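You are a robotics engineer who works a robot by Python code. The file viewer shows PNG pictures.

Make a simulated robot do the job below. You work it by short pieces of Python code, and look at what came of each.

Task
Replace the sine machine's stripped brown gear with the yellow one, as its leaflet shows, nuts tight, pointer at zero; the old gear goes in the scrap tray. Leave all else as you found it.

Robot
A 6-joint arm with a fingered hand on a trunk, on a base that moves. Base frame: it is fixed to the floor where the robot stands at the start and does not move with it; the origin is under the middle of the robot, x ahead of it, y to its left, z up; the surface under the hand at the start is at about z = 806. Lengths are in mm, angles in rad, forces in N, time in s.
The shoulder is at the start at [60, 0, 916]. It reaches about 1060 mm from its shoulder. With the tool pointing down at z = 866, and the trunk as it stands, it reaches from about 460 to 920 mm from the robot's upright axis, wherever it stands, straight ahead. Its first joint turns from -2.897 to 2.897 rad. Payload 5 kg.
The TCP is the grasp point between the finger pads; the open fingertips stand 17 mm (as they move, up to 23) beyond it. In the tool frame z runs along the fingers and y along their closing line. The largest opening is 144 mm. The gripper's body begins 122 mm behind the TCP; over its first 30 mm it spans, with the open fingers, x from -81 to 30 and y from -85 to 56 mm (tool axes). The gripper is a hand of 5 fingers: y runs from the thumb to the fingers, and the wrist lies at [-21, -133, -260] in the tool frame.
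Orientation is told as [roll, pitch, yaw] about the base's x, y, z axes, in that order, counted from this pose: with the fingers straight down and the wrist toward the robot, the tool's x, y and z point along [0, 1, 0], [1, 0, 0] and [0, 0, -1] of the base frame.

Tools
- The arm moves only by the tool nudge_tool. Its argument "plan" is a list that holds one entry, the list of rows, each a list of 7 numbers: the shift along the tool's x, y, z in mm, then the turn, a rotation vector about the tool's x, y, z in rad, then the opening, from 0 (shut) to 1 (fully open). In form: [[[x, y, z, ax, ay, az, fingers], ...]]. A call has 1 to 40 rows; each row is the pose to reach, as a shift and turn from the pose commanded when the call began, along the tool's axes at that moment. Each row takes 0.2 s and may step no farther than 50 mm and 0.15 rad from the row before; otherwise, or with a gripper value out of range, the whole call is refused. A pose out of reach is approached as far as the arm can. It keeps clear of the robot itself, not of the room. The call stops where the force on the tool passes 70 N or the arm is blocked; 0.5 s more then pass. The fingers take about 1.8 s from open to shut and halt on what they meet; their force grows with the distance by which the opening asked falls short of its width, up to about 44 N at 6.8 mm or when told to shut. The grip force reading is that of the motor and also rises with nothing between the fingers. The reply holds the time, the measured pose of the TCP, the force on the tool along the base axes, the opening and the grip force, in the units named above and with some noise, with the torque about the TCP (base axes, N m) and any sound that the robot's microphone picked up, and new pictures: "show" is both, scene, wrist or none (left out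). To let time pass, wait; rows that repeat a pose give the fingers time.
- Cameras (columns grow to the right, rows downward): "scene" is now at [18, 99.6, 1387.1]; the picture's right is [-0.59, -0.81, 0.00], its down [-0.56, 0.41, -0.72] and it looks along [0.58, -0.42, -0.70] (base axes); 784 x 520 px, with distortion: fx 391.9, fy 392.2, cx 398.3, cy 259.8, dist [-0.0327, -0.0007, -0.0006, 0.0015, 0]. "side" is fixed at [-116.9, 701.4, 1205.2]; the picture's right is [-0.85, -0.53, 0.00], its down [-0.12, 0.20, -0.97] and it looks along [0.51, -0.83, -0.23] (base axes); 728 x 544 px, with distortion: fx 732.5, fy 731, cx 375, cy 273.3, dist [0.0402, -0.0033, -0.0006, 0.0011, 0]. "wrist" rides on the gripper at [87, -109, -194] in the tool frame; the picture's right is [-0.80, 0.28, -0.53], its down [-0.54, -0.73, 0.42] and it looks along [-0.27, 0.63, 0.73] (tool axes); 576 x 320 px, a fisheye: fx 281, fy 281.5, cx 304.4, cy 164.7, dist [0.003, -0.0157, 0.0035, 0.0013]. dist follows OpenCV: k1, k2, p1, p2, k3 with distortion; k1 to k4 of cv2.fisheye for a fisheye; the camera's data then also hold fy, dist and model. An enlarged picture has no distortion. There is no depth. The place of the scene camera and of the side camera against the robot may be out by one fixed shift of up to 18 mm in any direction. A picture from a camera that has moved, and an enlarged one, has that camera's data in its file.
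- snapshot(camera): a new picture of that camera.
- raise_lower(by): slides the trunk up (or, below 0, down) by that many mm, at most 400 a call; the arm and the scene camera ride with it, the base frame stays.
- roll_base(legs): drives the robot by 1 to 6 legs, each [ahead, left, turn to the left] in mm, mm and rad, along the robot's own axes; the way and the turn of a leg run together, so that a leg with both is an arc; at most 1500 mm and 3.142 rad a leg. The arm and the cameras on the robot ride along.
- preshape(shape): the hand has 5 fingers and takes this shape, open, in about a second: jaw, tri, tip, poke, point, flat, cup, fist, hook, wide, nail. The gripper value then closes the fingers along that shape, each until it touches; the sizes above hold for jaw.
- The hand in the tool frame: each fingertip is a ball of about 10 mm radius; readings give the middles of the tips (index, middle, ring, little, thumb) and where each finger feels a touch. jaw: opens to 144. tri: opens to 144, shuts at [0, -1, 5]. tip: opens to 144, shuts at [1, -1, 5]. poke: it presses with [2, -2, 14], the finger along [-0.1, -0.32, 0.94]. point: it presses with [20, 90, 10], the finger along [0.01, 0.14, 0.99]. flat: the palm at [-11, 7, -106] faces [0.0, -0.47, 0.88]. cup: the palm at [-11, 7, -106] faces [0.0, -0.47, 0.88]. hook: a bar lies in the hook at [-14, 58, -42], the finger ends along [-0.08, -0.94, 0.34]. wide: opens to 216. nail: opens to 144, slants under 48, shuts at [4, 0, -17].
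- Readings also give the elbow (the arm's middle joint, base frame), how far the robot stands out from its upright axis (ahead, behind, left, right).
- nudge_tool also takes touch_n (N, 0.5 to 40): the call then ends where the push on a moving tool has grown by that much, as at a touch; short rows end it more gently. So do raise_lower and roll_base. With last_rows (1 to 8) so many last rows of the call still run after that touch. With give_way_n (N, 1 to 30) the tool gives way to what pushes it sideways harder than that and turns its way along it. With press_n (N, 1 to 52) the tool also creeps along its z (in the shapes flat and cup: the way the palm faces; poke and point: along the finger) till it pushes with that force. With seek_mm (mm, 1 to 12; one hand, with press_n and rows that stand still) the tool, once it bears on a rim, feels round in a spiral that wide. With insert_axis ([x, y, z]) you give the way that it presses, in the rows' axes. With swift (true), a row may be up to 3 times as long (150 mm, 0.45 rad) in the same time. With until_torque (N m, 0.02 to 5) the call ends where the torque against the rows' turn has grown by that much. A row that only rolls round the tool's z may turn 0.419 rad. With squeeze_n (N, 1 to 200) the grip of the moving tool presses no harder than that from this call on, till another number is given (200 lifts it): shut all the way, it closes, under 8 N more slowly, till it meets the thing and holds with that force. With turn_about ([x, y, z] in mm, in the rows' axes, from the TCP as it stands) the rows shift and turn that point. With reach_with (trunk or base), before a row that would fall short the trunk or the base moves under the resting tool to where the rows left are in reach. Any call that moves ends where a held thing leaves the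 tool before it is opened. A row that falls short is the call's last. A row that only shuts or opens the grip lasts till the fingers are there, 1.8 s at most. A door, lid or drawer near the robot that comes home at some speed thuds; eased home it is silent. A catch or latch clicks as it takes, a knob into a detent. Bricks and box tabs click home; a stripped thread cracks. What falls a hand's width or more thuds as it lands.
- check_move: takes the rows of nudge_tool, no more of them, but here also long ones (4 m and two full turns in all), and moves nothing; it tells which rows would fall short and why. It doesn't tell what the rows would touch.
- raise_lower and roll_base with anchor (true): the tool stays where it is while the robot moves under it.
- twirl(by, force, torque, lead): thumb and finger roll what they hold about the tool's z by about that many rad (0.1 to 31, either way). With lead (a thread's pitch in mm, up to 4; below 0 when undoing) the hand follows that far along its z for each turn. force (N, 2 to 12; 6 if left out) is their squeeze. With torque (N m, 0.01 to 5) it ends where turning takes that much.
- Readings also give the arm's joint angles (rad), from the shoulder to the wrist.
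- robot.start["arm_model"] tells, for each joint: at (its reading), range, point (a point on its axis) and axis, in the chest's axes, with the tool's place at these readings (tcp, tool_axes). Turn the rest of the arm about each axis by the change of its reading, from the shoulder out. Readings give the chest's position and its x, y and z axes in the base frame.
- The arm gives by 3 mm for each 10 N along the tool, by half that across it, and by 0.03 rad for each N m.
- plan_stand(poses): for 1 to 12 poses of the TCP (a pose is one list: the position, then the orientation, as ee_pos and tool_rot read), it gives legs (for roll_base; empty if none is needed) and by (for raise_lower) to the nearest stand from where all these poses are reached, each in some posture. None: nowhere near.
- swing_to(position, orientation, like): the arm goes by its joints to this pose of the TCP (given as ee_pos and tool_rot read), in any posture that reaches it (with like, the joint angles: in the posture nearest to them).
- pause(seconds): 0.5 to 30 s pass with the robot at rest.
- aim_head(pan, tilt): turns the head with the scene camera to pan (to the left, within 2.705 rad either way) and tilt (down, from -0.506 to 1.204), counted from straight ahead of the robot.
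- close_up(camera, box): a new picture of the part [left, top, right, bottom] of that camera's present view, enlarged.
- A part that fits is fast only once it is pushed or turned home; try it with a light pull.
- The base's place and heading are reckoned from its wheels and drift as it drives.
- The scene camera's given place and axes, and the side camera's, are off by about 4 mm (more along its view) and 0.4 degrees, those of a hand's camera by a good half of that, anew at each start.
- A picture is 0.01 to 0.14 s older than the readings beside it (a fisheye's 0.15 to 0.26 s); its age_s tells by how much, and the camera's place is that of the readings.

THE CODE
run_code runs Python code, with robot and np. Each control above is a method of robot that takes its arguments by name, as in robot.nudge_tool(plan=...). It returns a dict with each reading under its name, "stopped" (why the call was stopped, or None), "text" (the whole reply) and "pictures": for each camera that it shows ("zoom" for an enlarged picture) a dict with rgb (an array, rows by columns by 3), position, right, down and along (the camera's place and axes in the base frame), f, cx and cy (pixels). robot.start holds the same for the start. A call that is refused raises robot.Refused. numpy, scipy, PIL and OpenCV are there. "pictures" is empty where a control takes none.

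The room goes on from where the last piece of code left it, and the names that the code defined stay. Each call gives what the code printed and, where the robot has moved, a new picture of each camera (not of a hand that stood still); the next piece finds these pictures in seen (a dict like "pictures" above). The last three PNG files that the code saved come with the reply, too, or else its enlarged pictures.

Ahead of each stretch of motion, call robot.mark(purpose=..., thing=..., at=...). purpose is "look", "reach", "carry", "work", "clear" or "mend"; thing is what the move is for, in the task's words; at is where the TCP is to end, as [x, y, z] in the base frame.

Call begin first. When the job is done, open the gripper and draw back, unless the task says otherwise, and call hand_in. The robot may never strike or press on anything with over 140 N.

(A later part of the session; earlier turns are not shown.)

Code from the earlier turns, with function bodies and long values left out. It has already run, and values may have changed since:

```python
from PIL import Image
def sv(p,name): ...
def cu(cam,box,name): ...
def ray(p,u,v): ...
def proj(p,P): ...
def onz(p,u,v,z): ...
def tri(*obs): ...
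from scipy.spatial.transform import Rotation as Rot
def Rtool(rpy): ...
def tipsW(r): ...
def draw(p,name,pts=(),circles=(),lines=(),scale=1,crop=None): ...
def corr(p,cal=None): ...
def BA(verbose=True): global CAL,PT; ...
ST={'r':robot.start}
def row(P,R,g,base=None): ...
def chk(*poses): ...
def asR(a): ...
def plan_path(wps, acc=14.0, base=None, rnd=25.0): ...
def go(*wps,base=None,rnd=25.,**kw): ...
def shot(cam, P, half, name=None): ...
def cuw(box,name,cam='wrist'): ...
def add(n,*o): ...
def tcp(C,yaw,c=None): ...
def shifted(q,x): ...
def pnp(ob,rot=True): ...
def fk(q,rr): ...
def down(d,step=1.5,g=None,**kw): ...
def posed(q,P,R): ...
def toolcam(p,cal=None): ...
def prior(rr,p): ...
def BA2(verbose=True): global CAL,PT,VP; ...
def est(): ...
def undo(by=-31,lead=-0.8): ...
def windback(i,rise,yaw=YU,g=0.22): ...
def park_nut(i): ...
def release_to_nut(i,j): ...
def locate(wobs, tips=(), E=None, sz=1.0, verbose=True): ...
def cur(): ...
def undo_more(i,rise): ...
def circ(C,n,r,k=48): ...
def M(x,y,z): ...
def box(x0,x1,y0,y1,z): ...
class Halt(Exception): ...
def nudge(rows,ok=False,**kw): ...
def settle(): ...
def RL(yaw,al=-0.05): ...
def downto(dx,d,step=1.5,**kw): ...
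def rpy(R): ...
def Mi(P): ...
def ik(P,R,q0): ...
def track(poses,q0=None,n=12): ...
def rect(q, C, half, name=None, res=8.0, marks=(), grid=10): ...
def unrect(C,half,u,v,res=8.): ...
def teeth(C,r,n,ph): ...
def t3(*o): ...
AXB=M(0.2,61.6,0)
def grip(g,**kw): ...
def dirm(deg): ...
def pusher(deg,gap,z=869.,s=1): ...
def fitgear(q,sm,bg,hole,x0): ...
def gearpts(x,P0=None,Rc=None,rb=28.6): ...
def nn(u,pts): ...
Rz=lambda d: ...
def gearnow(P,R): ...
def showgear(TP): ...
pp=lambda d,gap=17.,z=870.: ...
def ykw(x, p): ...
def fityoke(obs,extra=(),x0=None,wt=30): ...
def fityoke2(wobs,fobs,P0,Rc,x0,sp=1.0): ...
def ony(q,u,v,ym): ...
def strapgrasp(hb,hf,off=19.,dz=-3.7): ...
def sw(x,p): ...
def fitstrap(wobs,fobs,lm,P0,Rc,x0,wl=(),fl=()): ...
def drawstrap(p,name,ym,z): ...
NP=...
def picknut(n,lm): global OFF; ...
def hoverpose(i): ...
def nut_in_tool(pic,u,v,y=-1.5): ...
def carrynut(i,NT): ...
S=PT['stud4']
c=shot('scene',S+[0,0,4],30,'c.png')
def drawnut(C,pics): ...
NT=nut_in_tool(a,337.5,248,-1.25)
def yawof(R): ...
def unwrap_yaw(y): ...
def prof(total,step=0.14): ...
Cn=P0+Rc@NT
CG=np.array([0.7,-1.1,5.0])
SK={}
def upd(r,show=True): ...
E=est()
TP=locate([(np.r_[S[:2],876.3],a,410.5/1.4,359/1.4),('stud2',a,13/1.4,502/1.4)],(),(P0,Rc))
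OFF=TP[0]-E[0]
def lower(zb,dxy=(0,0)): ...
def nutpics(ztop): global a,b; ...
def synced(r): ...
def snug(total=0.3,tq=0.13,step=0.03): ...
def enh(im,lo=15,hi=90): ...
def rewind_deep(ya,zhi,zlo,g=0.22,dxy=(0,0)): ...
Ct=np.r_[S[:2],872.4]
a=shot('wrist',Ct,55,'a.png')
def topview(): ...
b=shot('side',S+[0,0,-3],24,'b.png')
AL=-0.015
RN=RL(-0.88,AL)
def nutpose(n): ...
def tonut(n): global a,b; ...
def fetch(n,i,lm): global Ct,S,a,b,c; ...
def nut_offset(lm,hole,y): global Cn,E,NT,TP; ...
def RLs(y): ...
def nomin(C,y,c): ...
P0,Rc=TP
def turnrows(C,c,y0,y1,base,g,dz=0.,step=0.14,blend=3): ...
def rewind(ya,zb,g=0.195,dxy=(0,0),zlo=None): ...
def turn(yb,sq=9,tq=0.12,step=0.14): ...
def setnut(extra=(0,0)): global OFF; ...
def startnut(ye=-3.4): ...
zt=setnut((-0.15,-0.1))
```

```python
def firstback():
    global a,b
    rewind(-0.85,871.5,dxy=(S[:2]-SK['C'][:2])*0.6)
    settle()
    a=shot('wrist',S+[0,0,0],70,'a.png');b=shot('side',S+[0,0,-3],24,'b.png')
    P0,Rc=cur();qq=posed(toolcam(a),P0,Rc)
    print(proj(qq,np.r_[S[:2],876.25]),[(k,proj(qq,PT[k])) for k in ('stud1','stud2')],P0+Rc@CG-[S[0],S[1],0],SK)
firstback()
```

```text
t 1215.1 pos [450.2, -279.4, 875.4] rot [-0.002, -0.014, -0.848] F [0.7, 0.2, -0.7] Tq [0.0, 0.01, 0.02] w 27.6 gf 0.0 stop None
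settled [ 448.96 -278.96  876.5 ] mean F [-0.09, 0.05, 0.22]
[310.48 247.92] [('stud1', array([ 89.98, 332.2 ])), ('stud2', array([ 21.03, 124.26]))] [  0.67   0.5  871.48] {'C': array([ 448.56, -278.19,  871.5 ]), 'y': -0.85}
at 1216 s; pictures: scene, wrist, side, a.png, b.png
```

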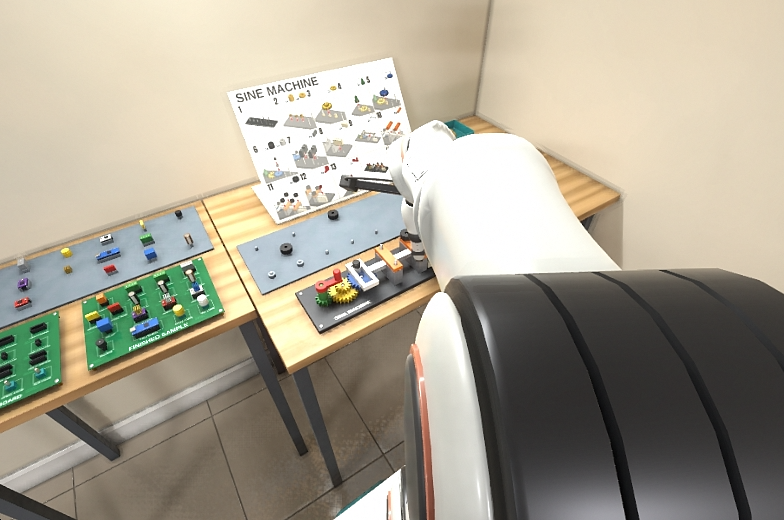

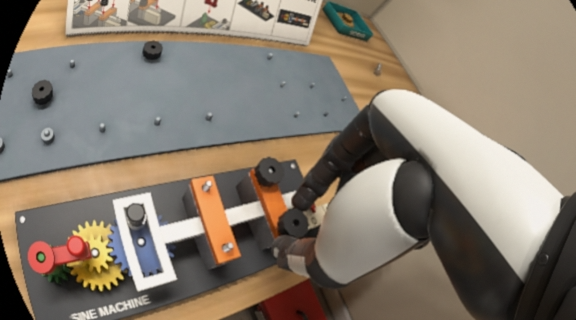

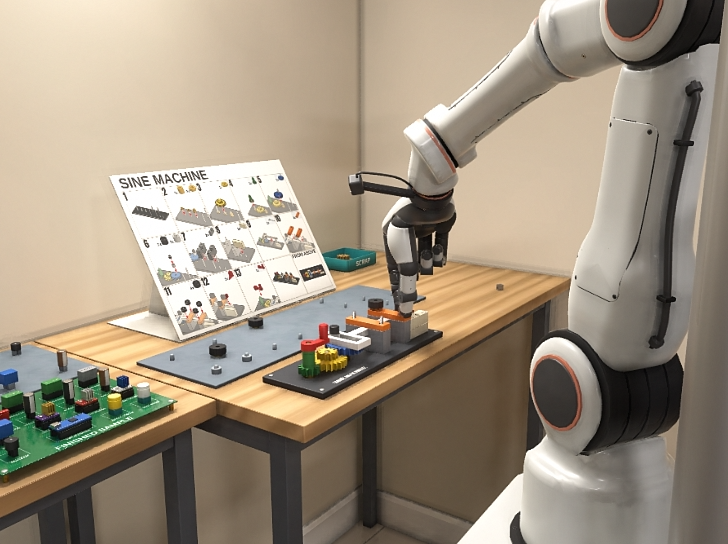

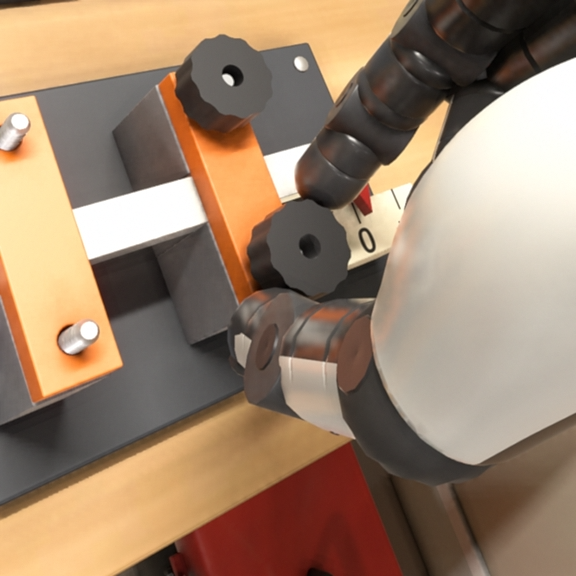

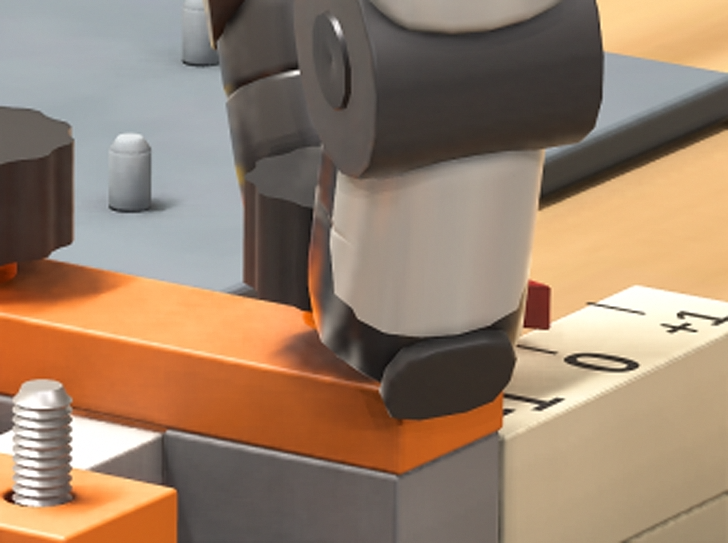

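```python
import io,contextlib
def quiet(f,*a,**k):
    with contextlib.redirect_stdout(io.StringIO()): r=f(*a,**k)
    ex=[l for l in r['text'].split('\n') if l.startswith(('out of reach','sound','heard')) or 'crack' in l]
    print(f.__name__,r['clock'],r['ee_pos'],r['tool_rot'][2],'F',r['contact_force'],'Tz',r['wrist_torque'][2],'w',r['width'],r['stopped'],ex)
    if ex: raise Halt(str(ex))
    return r
def rundown(n,zb=871.5,first=True):
    for k in range(n):
        if k or not first: quiet(rewind,-0.83,zb)
        r=quiet(turn,-3.45,sq=10)
        if r['stopped']: return r
    return r
r=rundown(5)
nutpics(874.2)
```

```text
turn 1222.0 [448.4, -277.2, 873.9] 2.834 F [0.3, -1.8, 0.8] Tz 0.01 w 19.1 None []
rewind 1227.6 [449.5, -280.3, 874.7] -0.836 F [-0.1, 0.2, -0.2] Tz 0.0 w 26.0 None []
turn 1233.8 [449.0, -276.4, 874.8] 2.829 F [2.0, 0.7, -0.2] Tz 0.02 w 20.0 None []
rewind 1240.2 [448.4, -278.9, 875.4] -0.834 F [-0.6, -0.1, 0.6] Tz -0.04 w 25.9 None []
turn 1246.3 [449.2, -277.8, 874.4] 2.835 F [1.9, 0.2, 0.6] Tz 0.02 w 18.6 None []
rewind 1252.6 [448.3, -279.2, 874.8] -0.831 F [-0.7, 0.8, -0.2] Tz -0.05 w 25.1 None []
turn 1258.3 [449.9, -276.5, 874.4] 2.831 F [1.6, 1.5, 0.2] Tz 0.04 w 18.6 None []
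rewind 1263.9 [448.1, -280.4, 874.6] -0.832 F [1.1, -0.6, 0.1] Tz 0.02 w 31.1 None []
turn 1269.6 [450.4, -277.2, 873.2] 2.834 F [-0.1, 0.3, 2.3] Tz 0.0 w 22.2 None []
at 1270 s; pictures: scene, wrist, side, b.png
```

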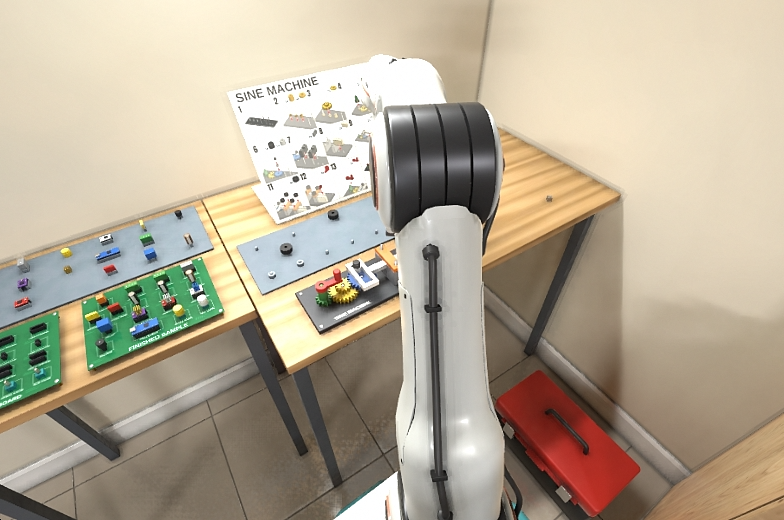

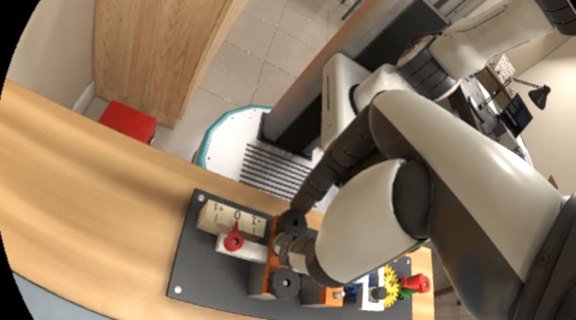

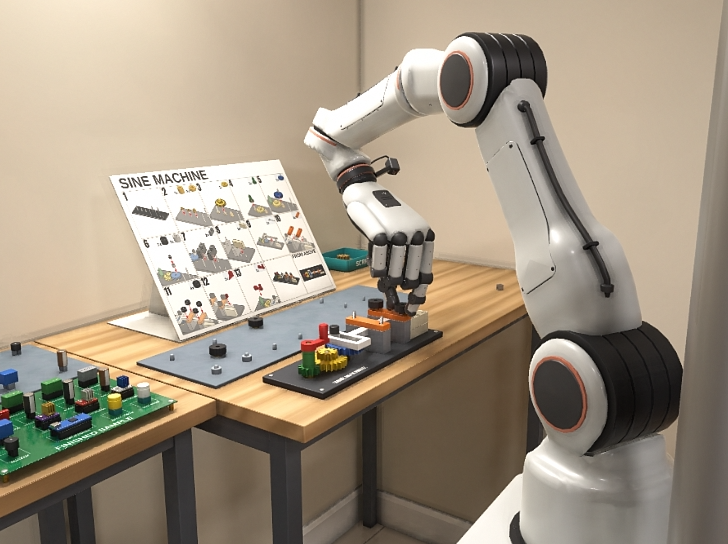

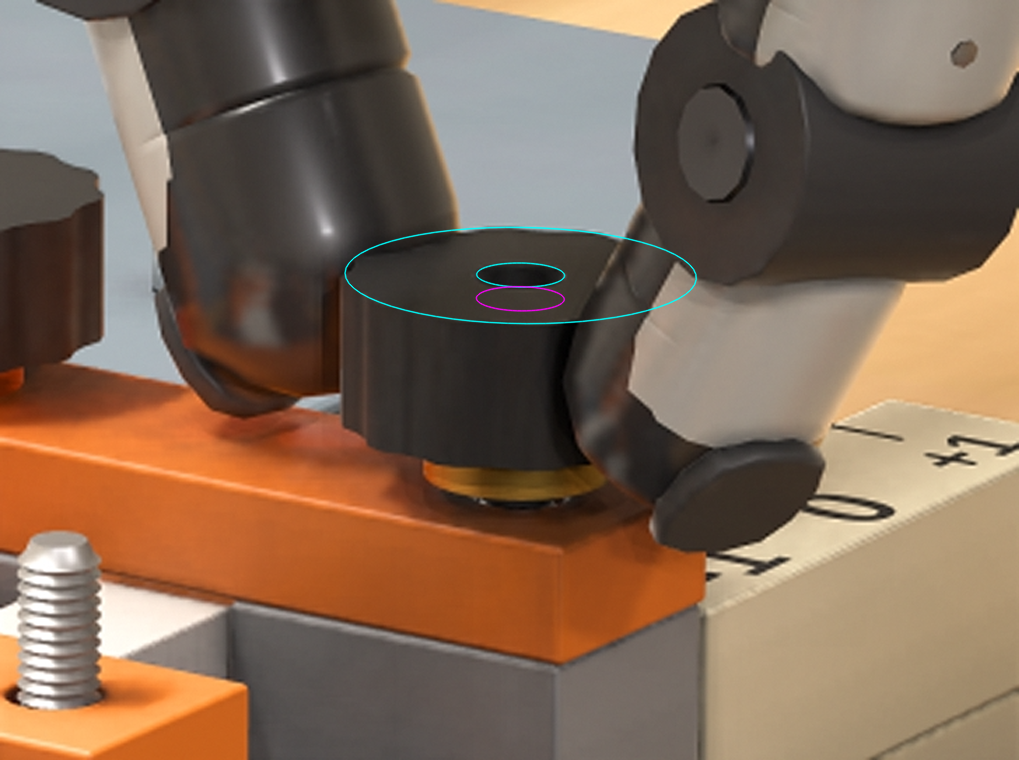

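```python
r=rundown(4,first=False)
nutpics(872.5)
Image.open('b.png').save('c.png')
def deep():
    global a
    quiet(rewind,-0.88,871.8,zlo=869.0);settle()
    a=shot('wrist',Ct,55,'a.png')
    P0,Rc=cur();qq=posed(toolcam(a),P0,Rc);print(proj(qq,Ct),P0+Rc@CG-Ct)
deep()
```

```text
rewind 1275.0 [450.7, -280.3, 874.4] -0.83 F [0.1, 0.2, 0.6] Tz -0.01 w 30.7 None []
turn 1280.8 [449.4, -276.9, 873.6] 2.828 F [3.6, -0.4, 0.9] Tz 0.06 w 21.1 None []
rewind 1286.3 [448.9, -280.1, 874.7] -0.832 F [-0.7, -0.5, 0.0] Tz 0.01 w 30.2 None []
turn 1292.5 [448.7, -276.9, 874.6] 2.836 F [2.2, -2.2, 0.3] Tz -0.01 w 23.8 None []
rewind 1298.3 [448.5, -279.0, 873.9] -0.834 F [0.5, 0.7, -0.8] Tz 0.0 w 29.5 None []
turn 1304.7 [450.2, -278.0, 874.7] 2.828 F [3.0, -0.3, 0.9] Tz 0.02 w 19.9 None []
rewind 1310.9 [448.7, -279.2, 875.0] -0.837 F [0.0, -0.9, 0.2] Tz -0.02 w 29.3 None []
turn 1316.2 [449.0, -277.5, 873.9] 2.835 F [-0.5, -1.3, 0.3] Tz -0.02 w 21.9 None []
rewind 1321.4 [449.3, -279.0, 872.9] -0.883 F [-0.5, 0.1, 0.5] Tz 0.01 w 27.1 None []
settled [ 448.64 -278.4   873.62] mean F [-0.06, -0.04, 0.08]
[291.54 254.59] [ 0.4   1.06 -3.8 ]
at 1322 s; pictures: scene, wrist, side, b.png, c.png, a.png
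```

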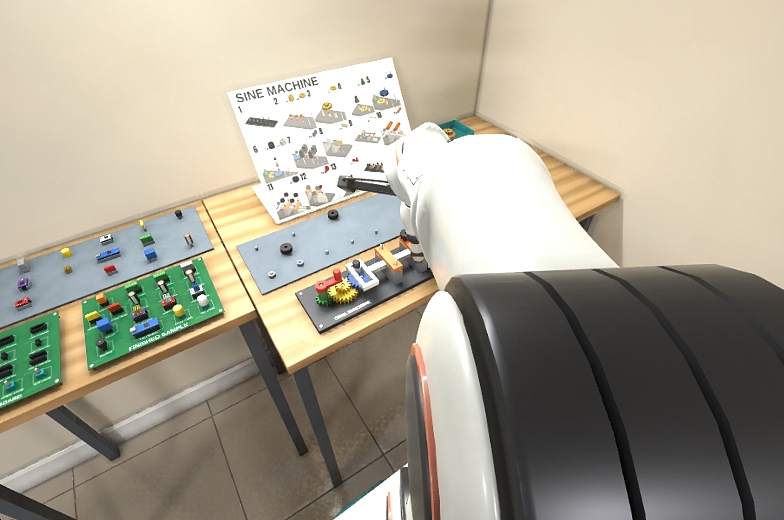

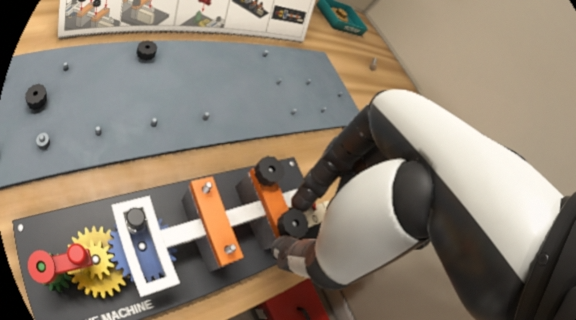

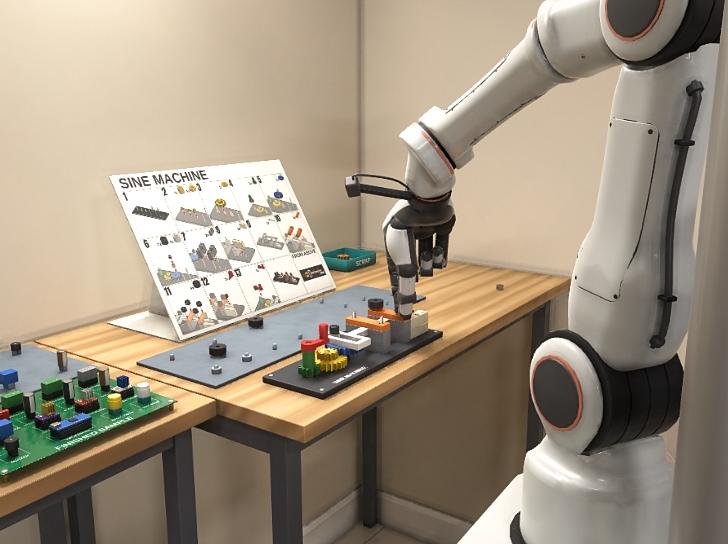

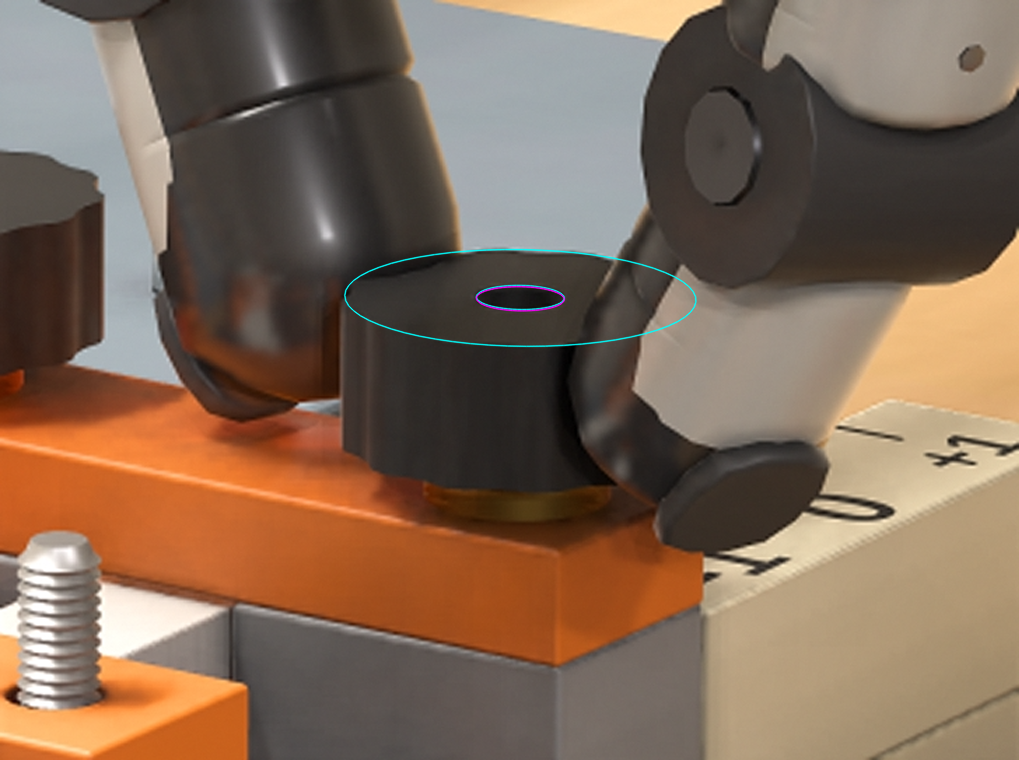

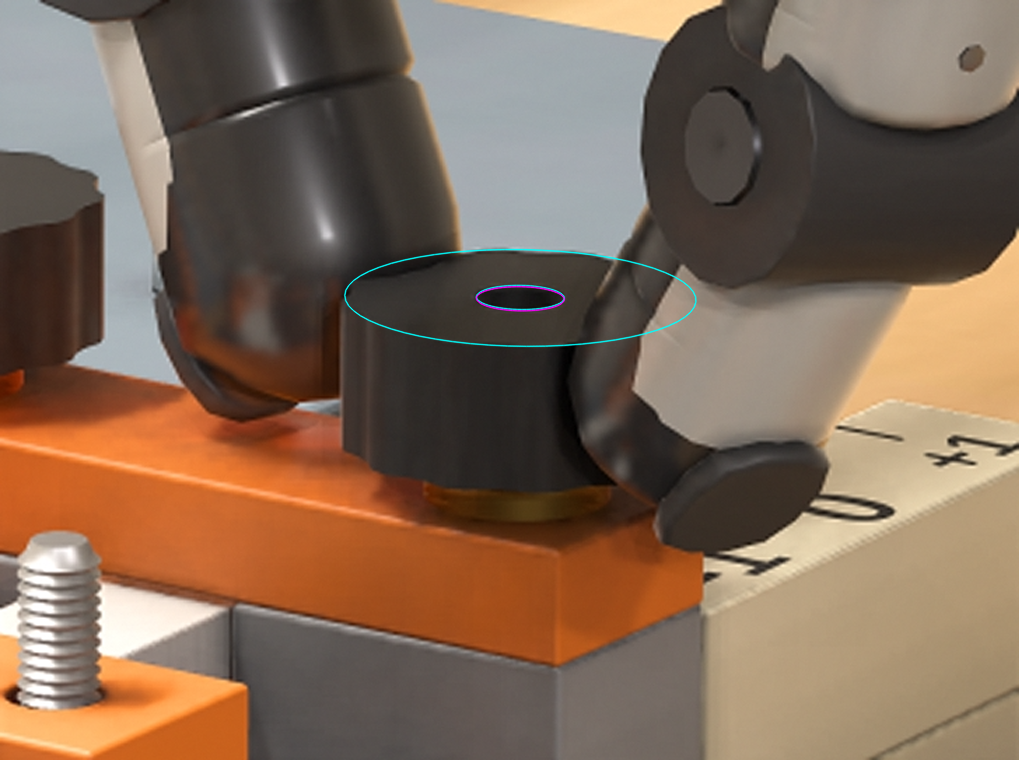

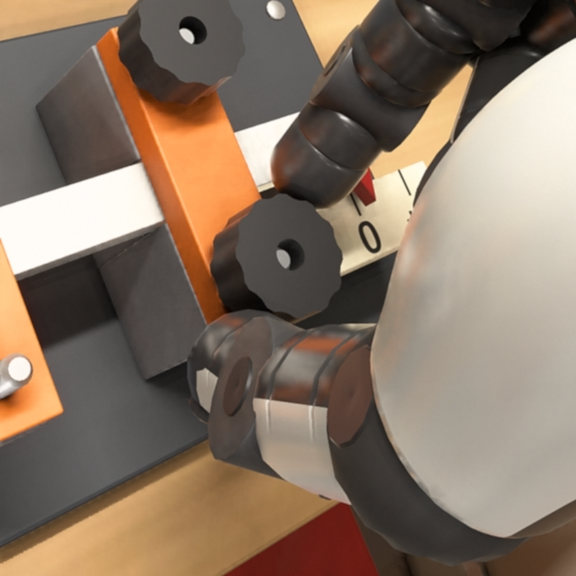

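```python
def tighten(ye=-2.45):
    r=turn(ye,sq=32,tq=0.22,step=0.07);settle();r=upd(ST['r']);return r
r=tighten()
i1=topview();Image.fromarray(i1).save('a.png')
nutpics(872.4)
```

```text
t 1323.0 pos [449.4, -279.1, 872.4] rot [-0.003, -0.017, -0.883] F [0.1, 0.5, -0.4] Tq [0.01, 0.03, 0.09] w 21.1 gf 31.7 stop None
    mean force: [0.51, -0.22, 0.23]
    touch: [[-0.6, 11.8, 4.6], -, -, -, [0.8, -12.7, 4.3]]
t 1329.8 pos [448.5, -276.6, 870.9] rot [0.003, -0.021, -2.399] F [-2.7, 0.7, -0.1] Tq [0.01, 0.02, 0.33] w 19.0 gf 31.4 stop stopped in row 25: the torque grew by the amount asked; the commanded pose is now the measured one
    touch: [[-0.4, 11.5, 4.9], -, -, -, [0.5, -13.1, 3.8]]
settled [ 446.87 -276.    872.67] mean F [-2.43, 0.94, -0.18]
t 1330.3 pos [448.5, -276.6, 870.9] rot [0.003, -0.021, -2.399] F [-1.5, 0.5, 0.1] Tq [0.01, 0.02, 0.3] w 19.0 gf 32.3 stop None
    mean force: [-2.43, 0.94, -0.18]
    touch: [[0.0, 11.4, 4.5], -, -, -, [2.1, -13.2, 3.3]]
at 1330 s; pictures: scene, wrist, side, a.png, b.png
```

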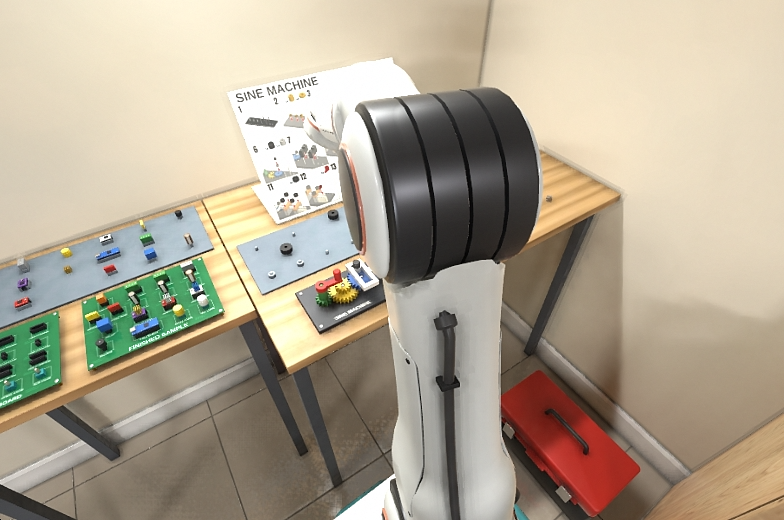

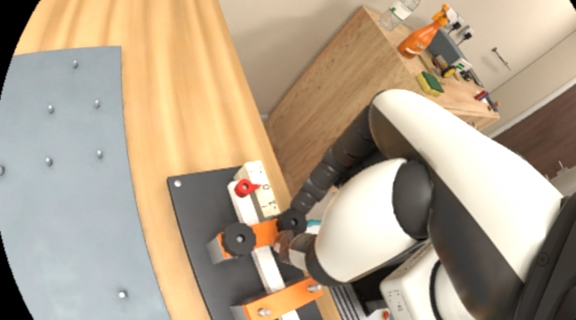

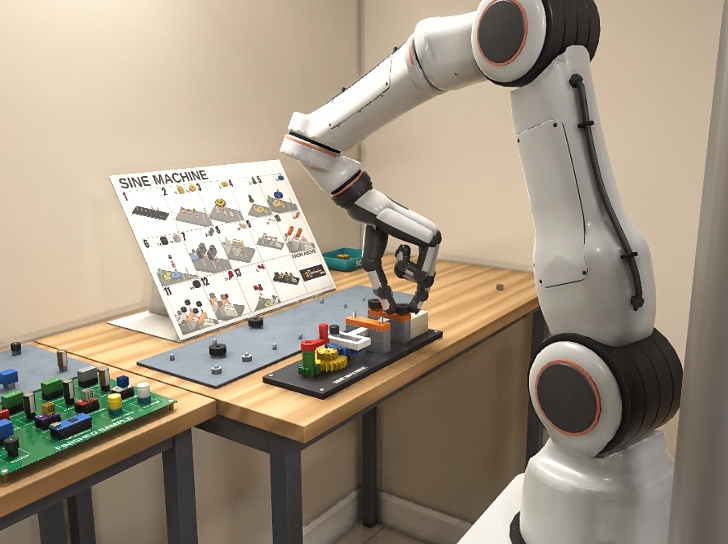

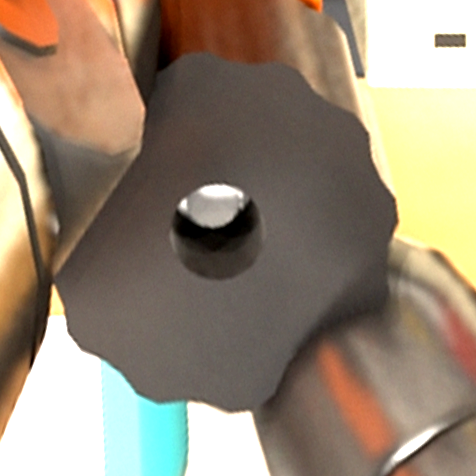

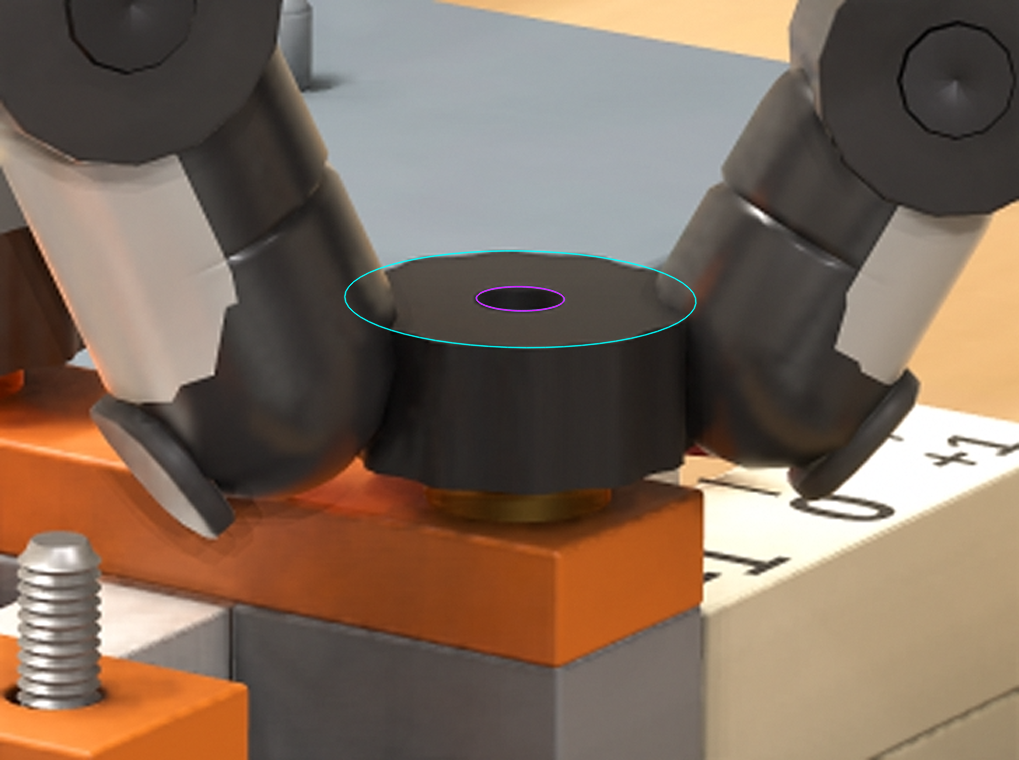

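```python
AL=-0.035;RN=RL(-0.88,AL)
tonut('D')
```

```text
t 1331.6 pos [449.3, -277.7, 871.0] rot [0.003, -0.017, -2.408] F [-0.3, 0.0, 0.2] Tq [0.01, -0.02, 0.0] w 31.3 gf 0.0 stop None
    mean force: [-0.69, 0.0, -0.28]
t 1337.4 pos [707.7, -221.1, 846.0] rot [0.001, -0.038, -0.884] F [0.0, 0.0, -0.2] Tq [0.03, -0.02, -0.04] w 32.4 gf 0.0 stop None
settled [ 707.16 -220.37  846.81] mean F [-0.15, 0.24, 0.29]
{'D': array([367.83, 247.53]), 'B': array([538.39, 186.24]), 'A': array([613.74, 373.24]), 'C': array([-251.33,  903.47])} [-852.1   858.18] [-87.96 505.14] [ -72.08 1276.25]
at 1338 s; pictures: scene, wrist, side, a.png, b.png
```

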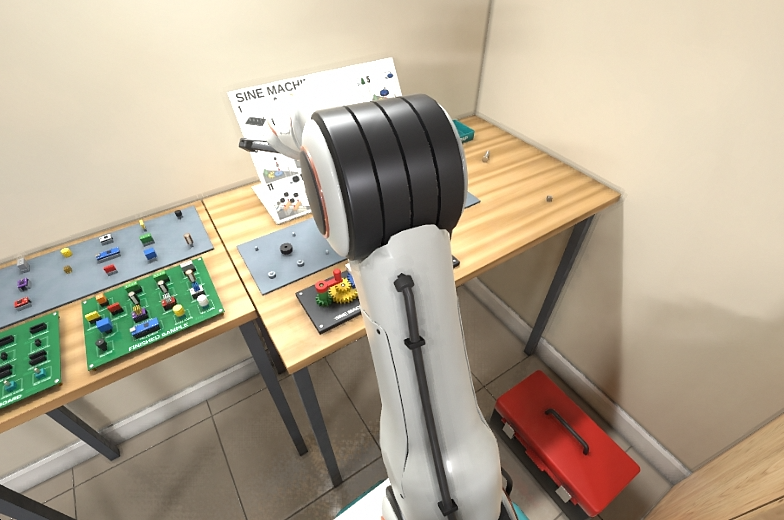

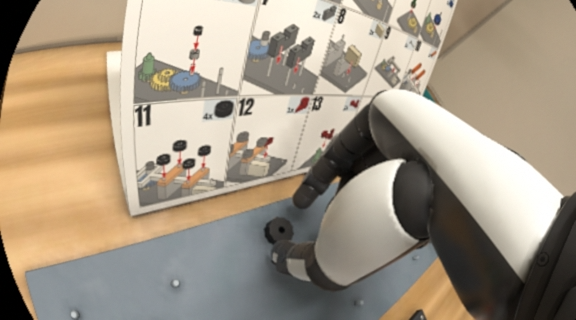

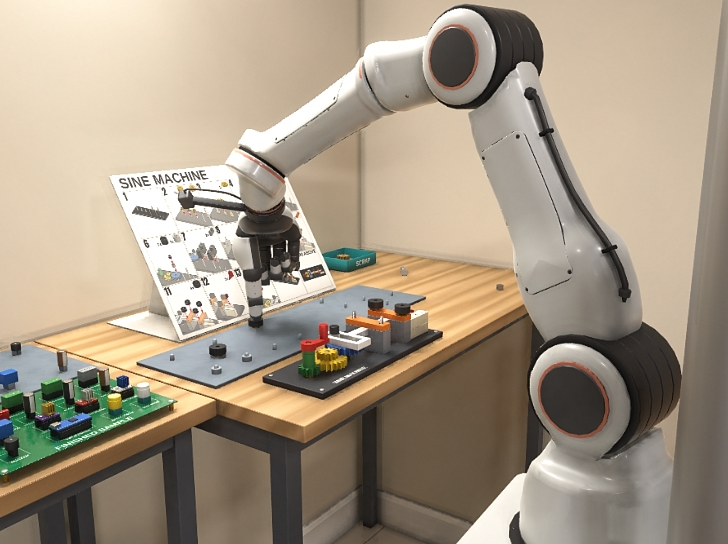

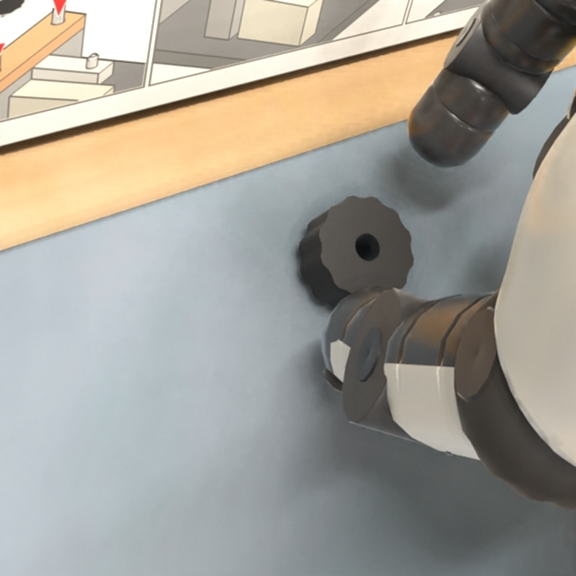

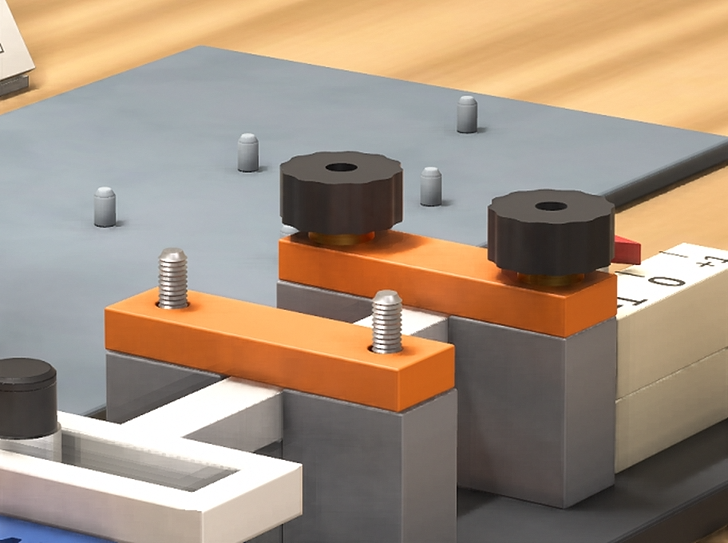

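```python
fetch('D',2,[(NP['D'],a,367.5,246.5)])
```

```text
shift [-0.25  0.04 -0.01] [0. 0. 0.] res [0.   0.01]
t 1339.0 pos [707.2, -221.7, 826.6] rot [0.001, -0.037, -0.876] F [-0.1, 0.0, -0.1] Tq [-0.01, -0.02, 0.0] w 32.4 gf 0.1 stop None
[ 706.53 -220.    828.21]
t 1340.2 pos [707.3, -221.2, 825.2] rot [0.001, -0.037, -0.876] F [-0.2, 0.1, 0.3] Tq [-0.02, 0.03, 0.01] w 32.8 gf 0.2 stop stopped in row 4: the force on the tool changed by as much as was asked; the commanded pose now lies on the row's line, as far along as the tool got
    touch: [-, -, -, -, [5.5, -34.1, 18.5]]
t 1341.5 pos [707.4, -221.0, 825.1] rot [0.0, -0.036, -0.874] F [-0.9, 0.4, 0.2] Tq [-0.02, 0.01, -0.01] w 19.3 gf 15.9 stop None
    mean force: [0.11, 0.06, 0.35]
    touch: [[2.6, 12.1, 5.6], -, -, -, [0.0, -13.4, 4.0]]
t 1346.4 pos [504.2, -222.9, 889.2] rot [-0.002, -0.03, -0.882] F [-0.9, -0.1, -0.2] Tq [0.0, -0.04, -0.01] w 18.3 gf 16.3 stop None
    touch: [[2.1, 12.5, 6.6], -, -, -, [-0.3, -12.8, 5.4]]
settled [ 503.55 -222.43  891.14] mean F [-0.26, -0.29, -0.31]
t 1346.9 pos [504.3, -222.8, 889.1] rot [-0.002, -0.03, -0.882] F [0.5, -0.8, 0.2] Tq [0.01, 0.0, 0.02] w 18.3 gf 16.1 stop None
    mean force: [-0.26, -0.29, -0.31]
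    touch: [[1.9, 11.8, 6.3], -, -, -, [-0.1, -13.5, 4.5]]
[('stud1', array([383.06, 439.5 ])), ('stud2', array([303.27, 251.13])), ('stud3', array([527.78, 347.37])), ('stud4', array([452.65, 189.  ])), ('ptr', array([552.13, 232.23]))] [339.69 225.61]
at 1347 s; pictures: scene, wrist, side, b.png, a.png
```

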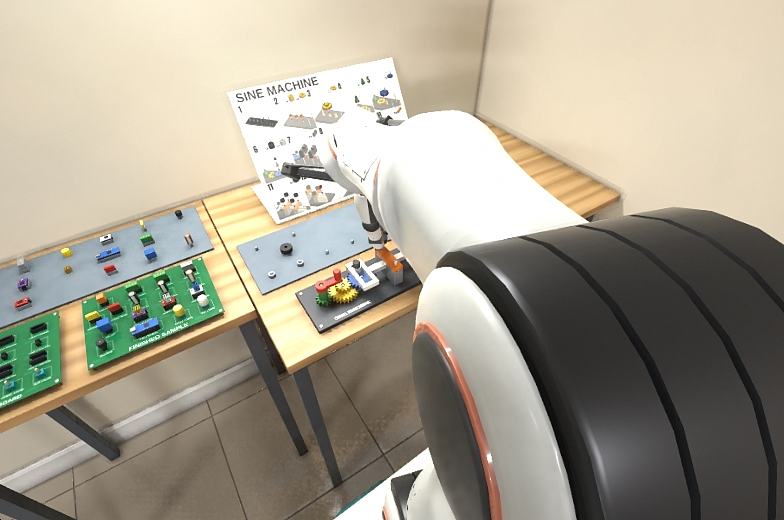

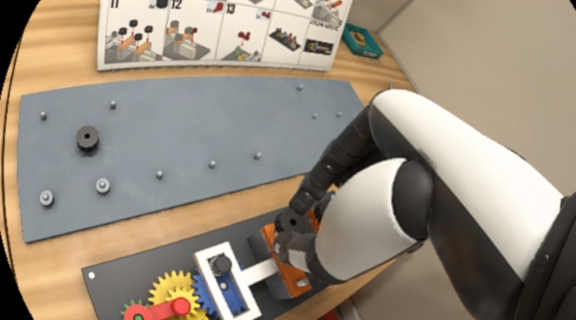

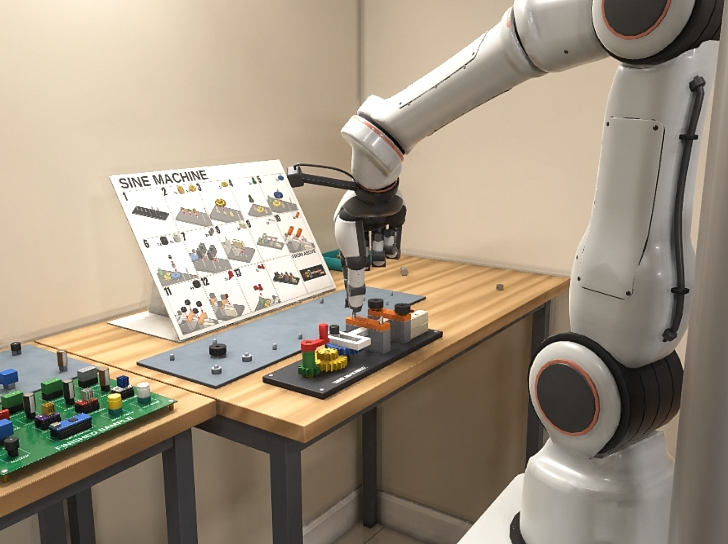

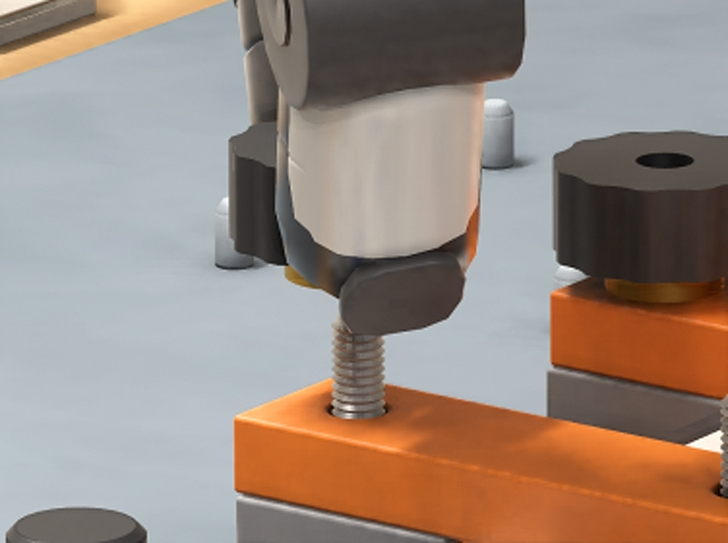

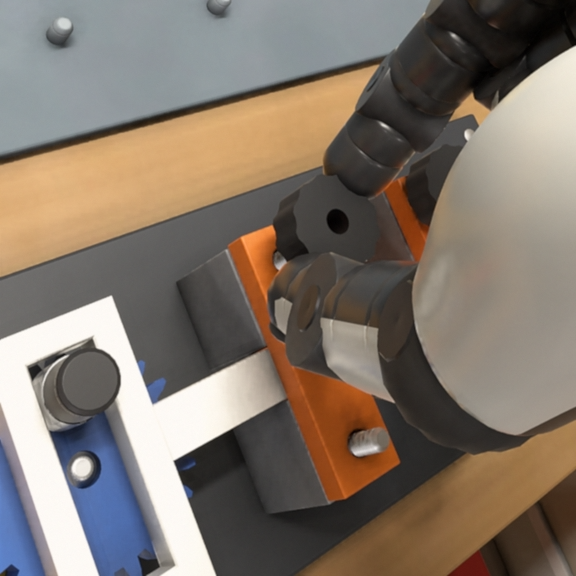

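```python
nut_offset([('stud1',a,381,438),(np.r_[AXB[:2],836.8],a,83,467),(M(35.5,10,848.5),a,227,249)],(337.5,221),-0.6)
P0,Rc=TP
print(robot.check_move(plan=[[row(*nomin(np.r_[S[:2],871],y,CG),0,(P0,Rc)) for y in np.linspace(-0.82,-3.47,19)]])['text'])
```

```text
shift [-0.4  -0.11  0.03] [0.06 0.11 0.11] res [ 0.65  0.16  0.12 -0.47 -0.83  0.38]
[ 2.29 -0.6   2.3 ] [ 2.03 -0.21 19.94]
every row is in reach
fingertips at the last pose, as now bent (base frame): [[485.0, -215.0, 869.0], [513.0, -211.0, 958.0], [524.0, -189.0, 967.0], [531.0, -175.0, 975.0], [523.0, -228.0, 870.0]]
at 1347 s; pictures: scene, wrist, side, b.png, a.png
```

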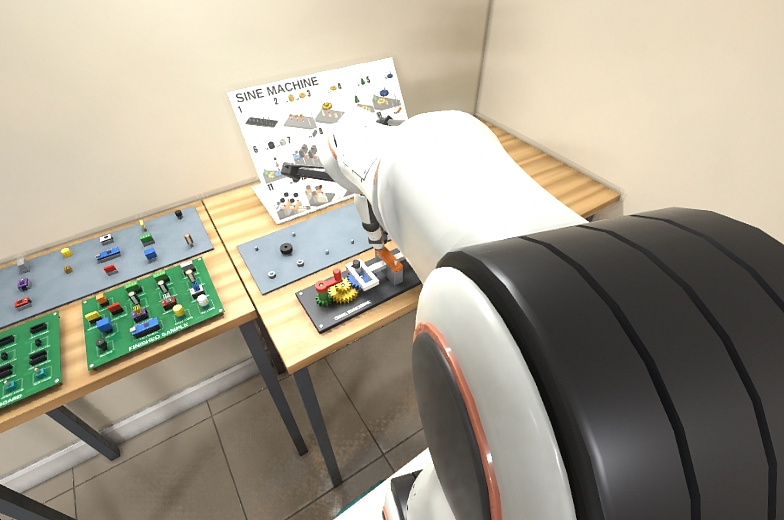

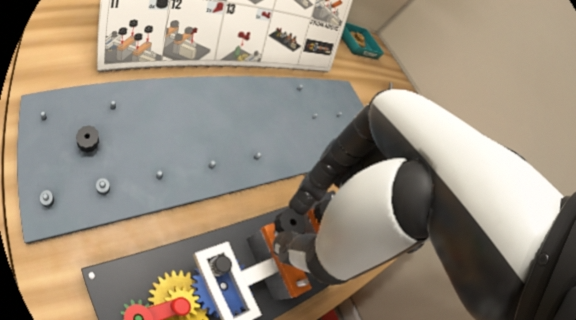

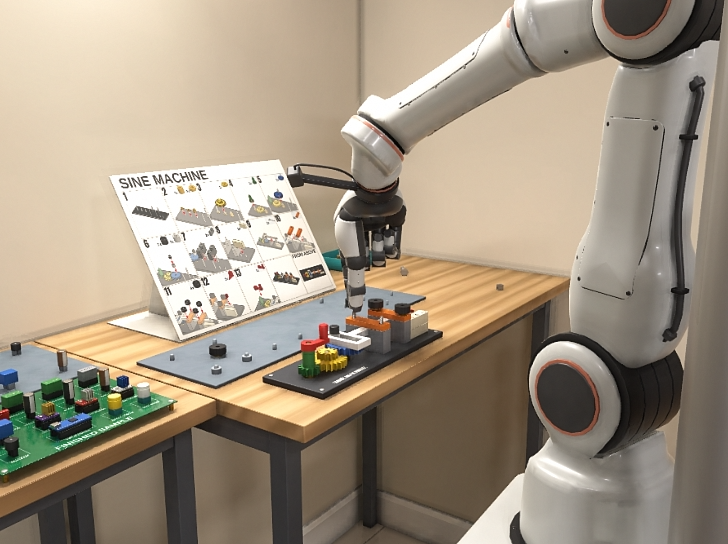

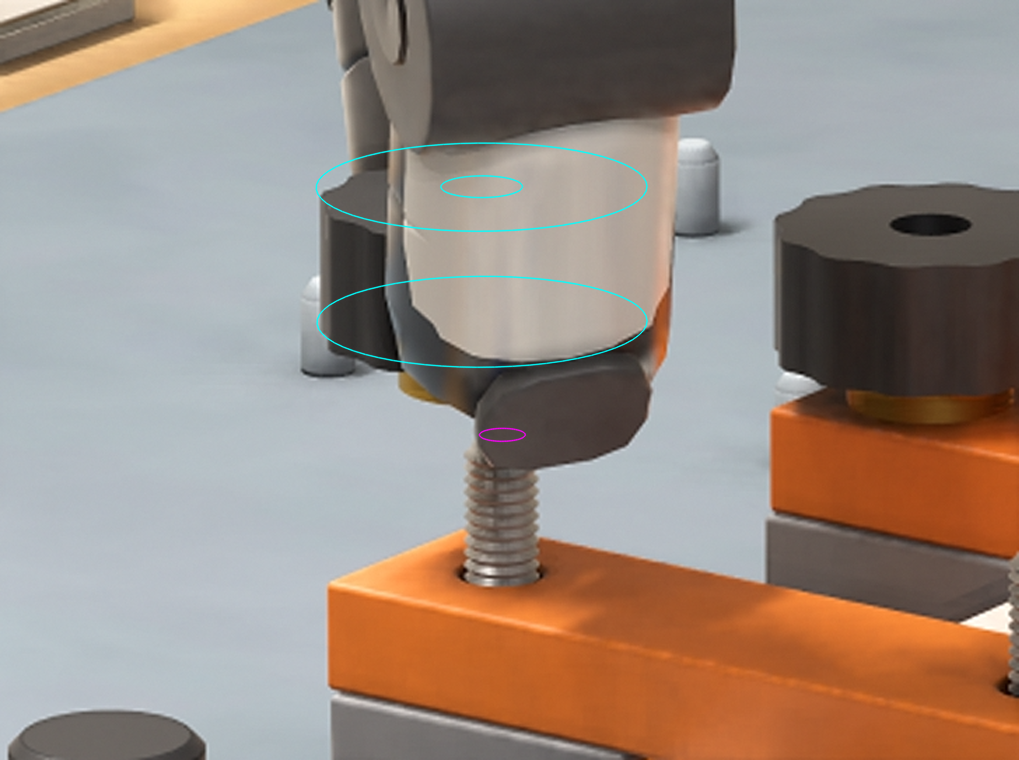

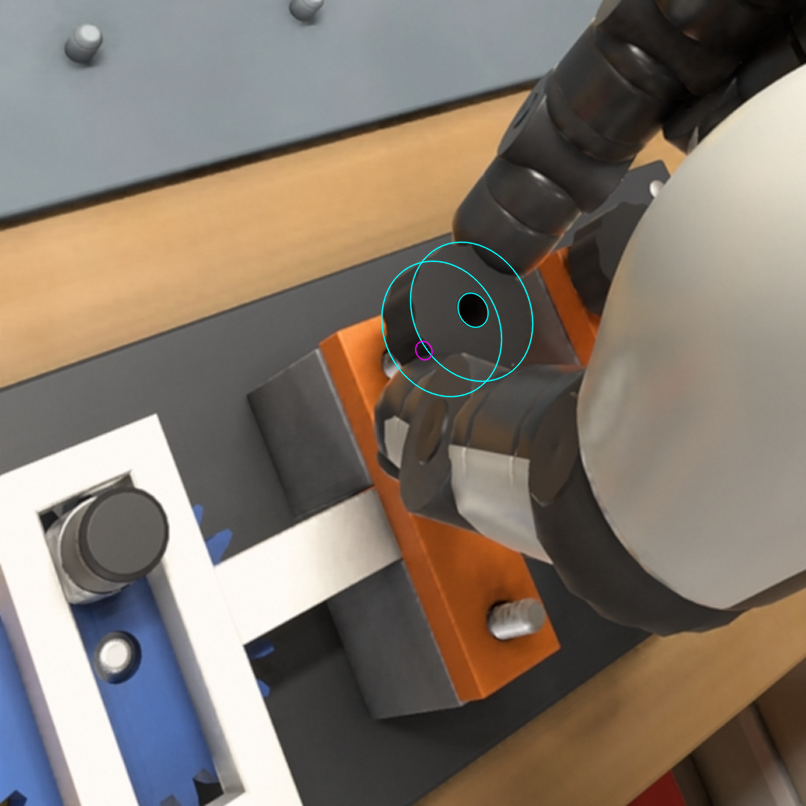

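```python
NT=nut_in_tool(a,337.5,221,-0.3);Cn=TP[0]+TP[1]@NT;print(NT,Cn-S)
zt=setnut((0.1,0.05))
if 875.3<zt<878.2: startnut()
nutpics(876.3)
```

```text
[ 2.06 -0.3   2.85] [ 2.05 -0.6  19.41]
t 1349.7 pos [503.0, -222.8, 878.3] rot [-0.002, -0.03, -0.882] F [-1.8, 0.4, -0.8] Tq [-0.03, 0.01, 0.02] w 18.3 gf 15.9 stop stopped in row 11: the force on the tool changed by as much as was asked; the commanded pose now lies on the row's line, as far along as the tool got
    touch: [[3.0, 12.2, 6.3], -, -, -, [1.4, -12.8, 5.6]]
settled [ 501.25 -221.87  879.92] mean F [-1.07, 0.09, -0.52]
nut top [  0.16   0.07 877.07]
t 1354.7 pos [504.3, -219.0, 877.4] rot [0.008, -0.033, 2.883] F [1.0, 0.3, 3.1] Tq [-0.04, 0.02, 0.01] w 19.5 gf 15.7 stop None
    touch: [[1.2, 11.9, 5.3], -, -, -, [0.2, -12.6, 5.3]]
settled [ 502.86 -217.82  878.95] mean F [1.15, 0.82, 2.56]
t 1355.2 pos [504.2, -219.2, 877.5] rot [0.005, -0.035, 2.883] F [1.3, 1.2, 2.0] Tq [0.03, 0.02, -0.01] w 19.4 gf 16.0 stop None
    mean force: [1.15, 0.82, 2.56]
    touch: [[0.9, 12.5, 4.6], -, -, -, [0.5, -12.4, 4.3]]
{'C': array([ 503.32, -219.23,  873.91]), 'y': -3.4}
at 1355 s; pictures: scene, wrist, side, b.png
```

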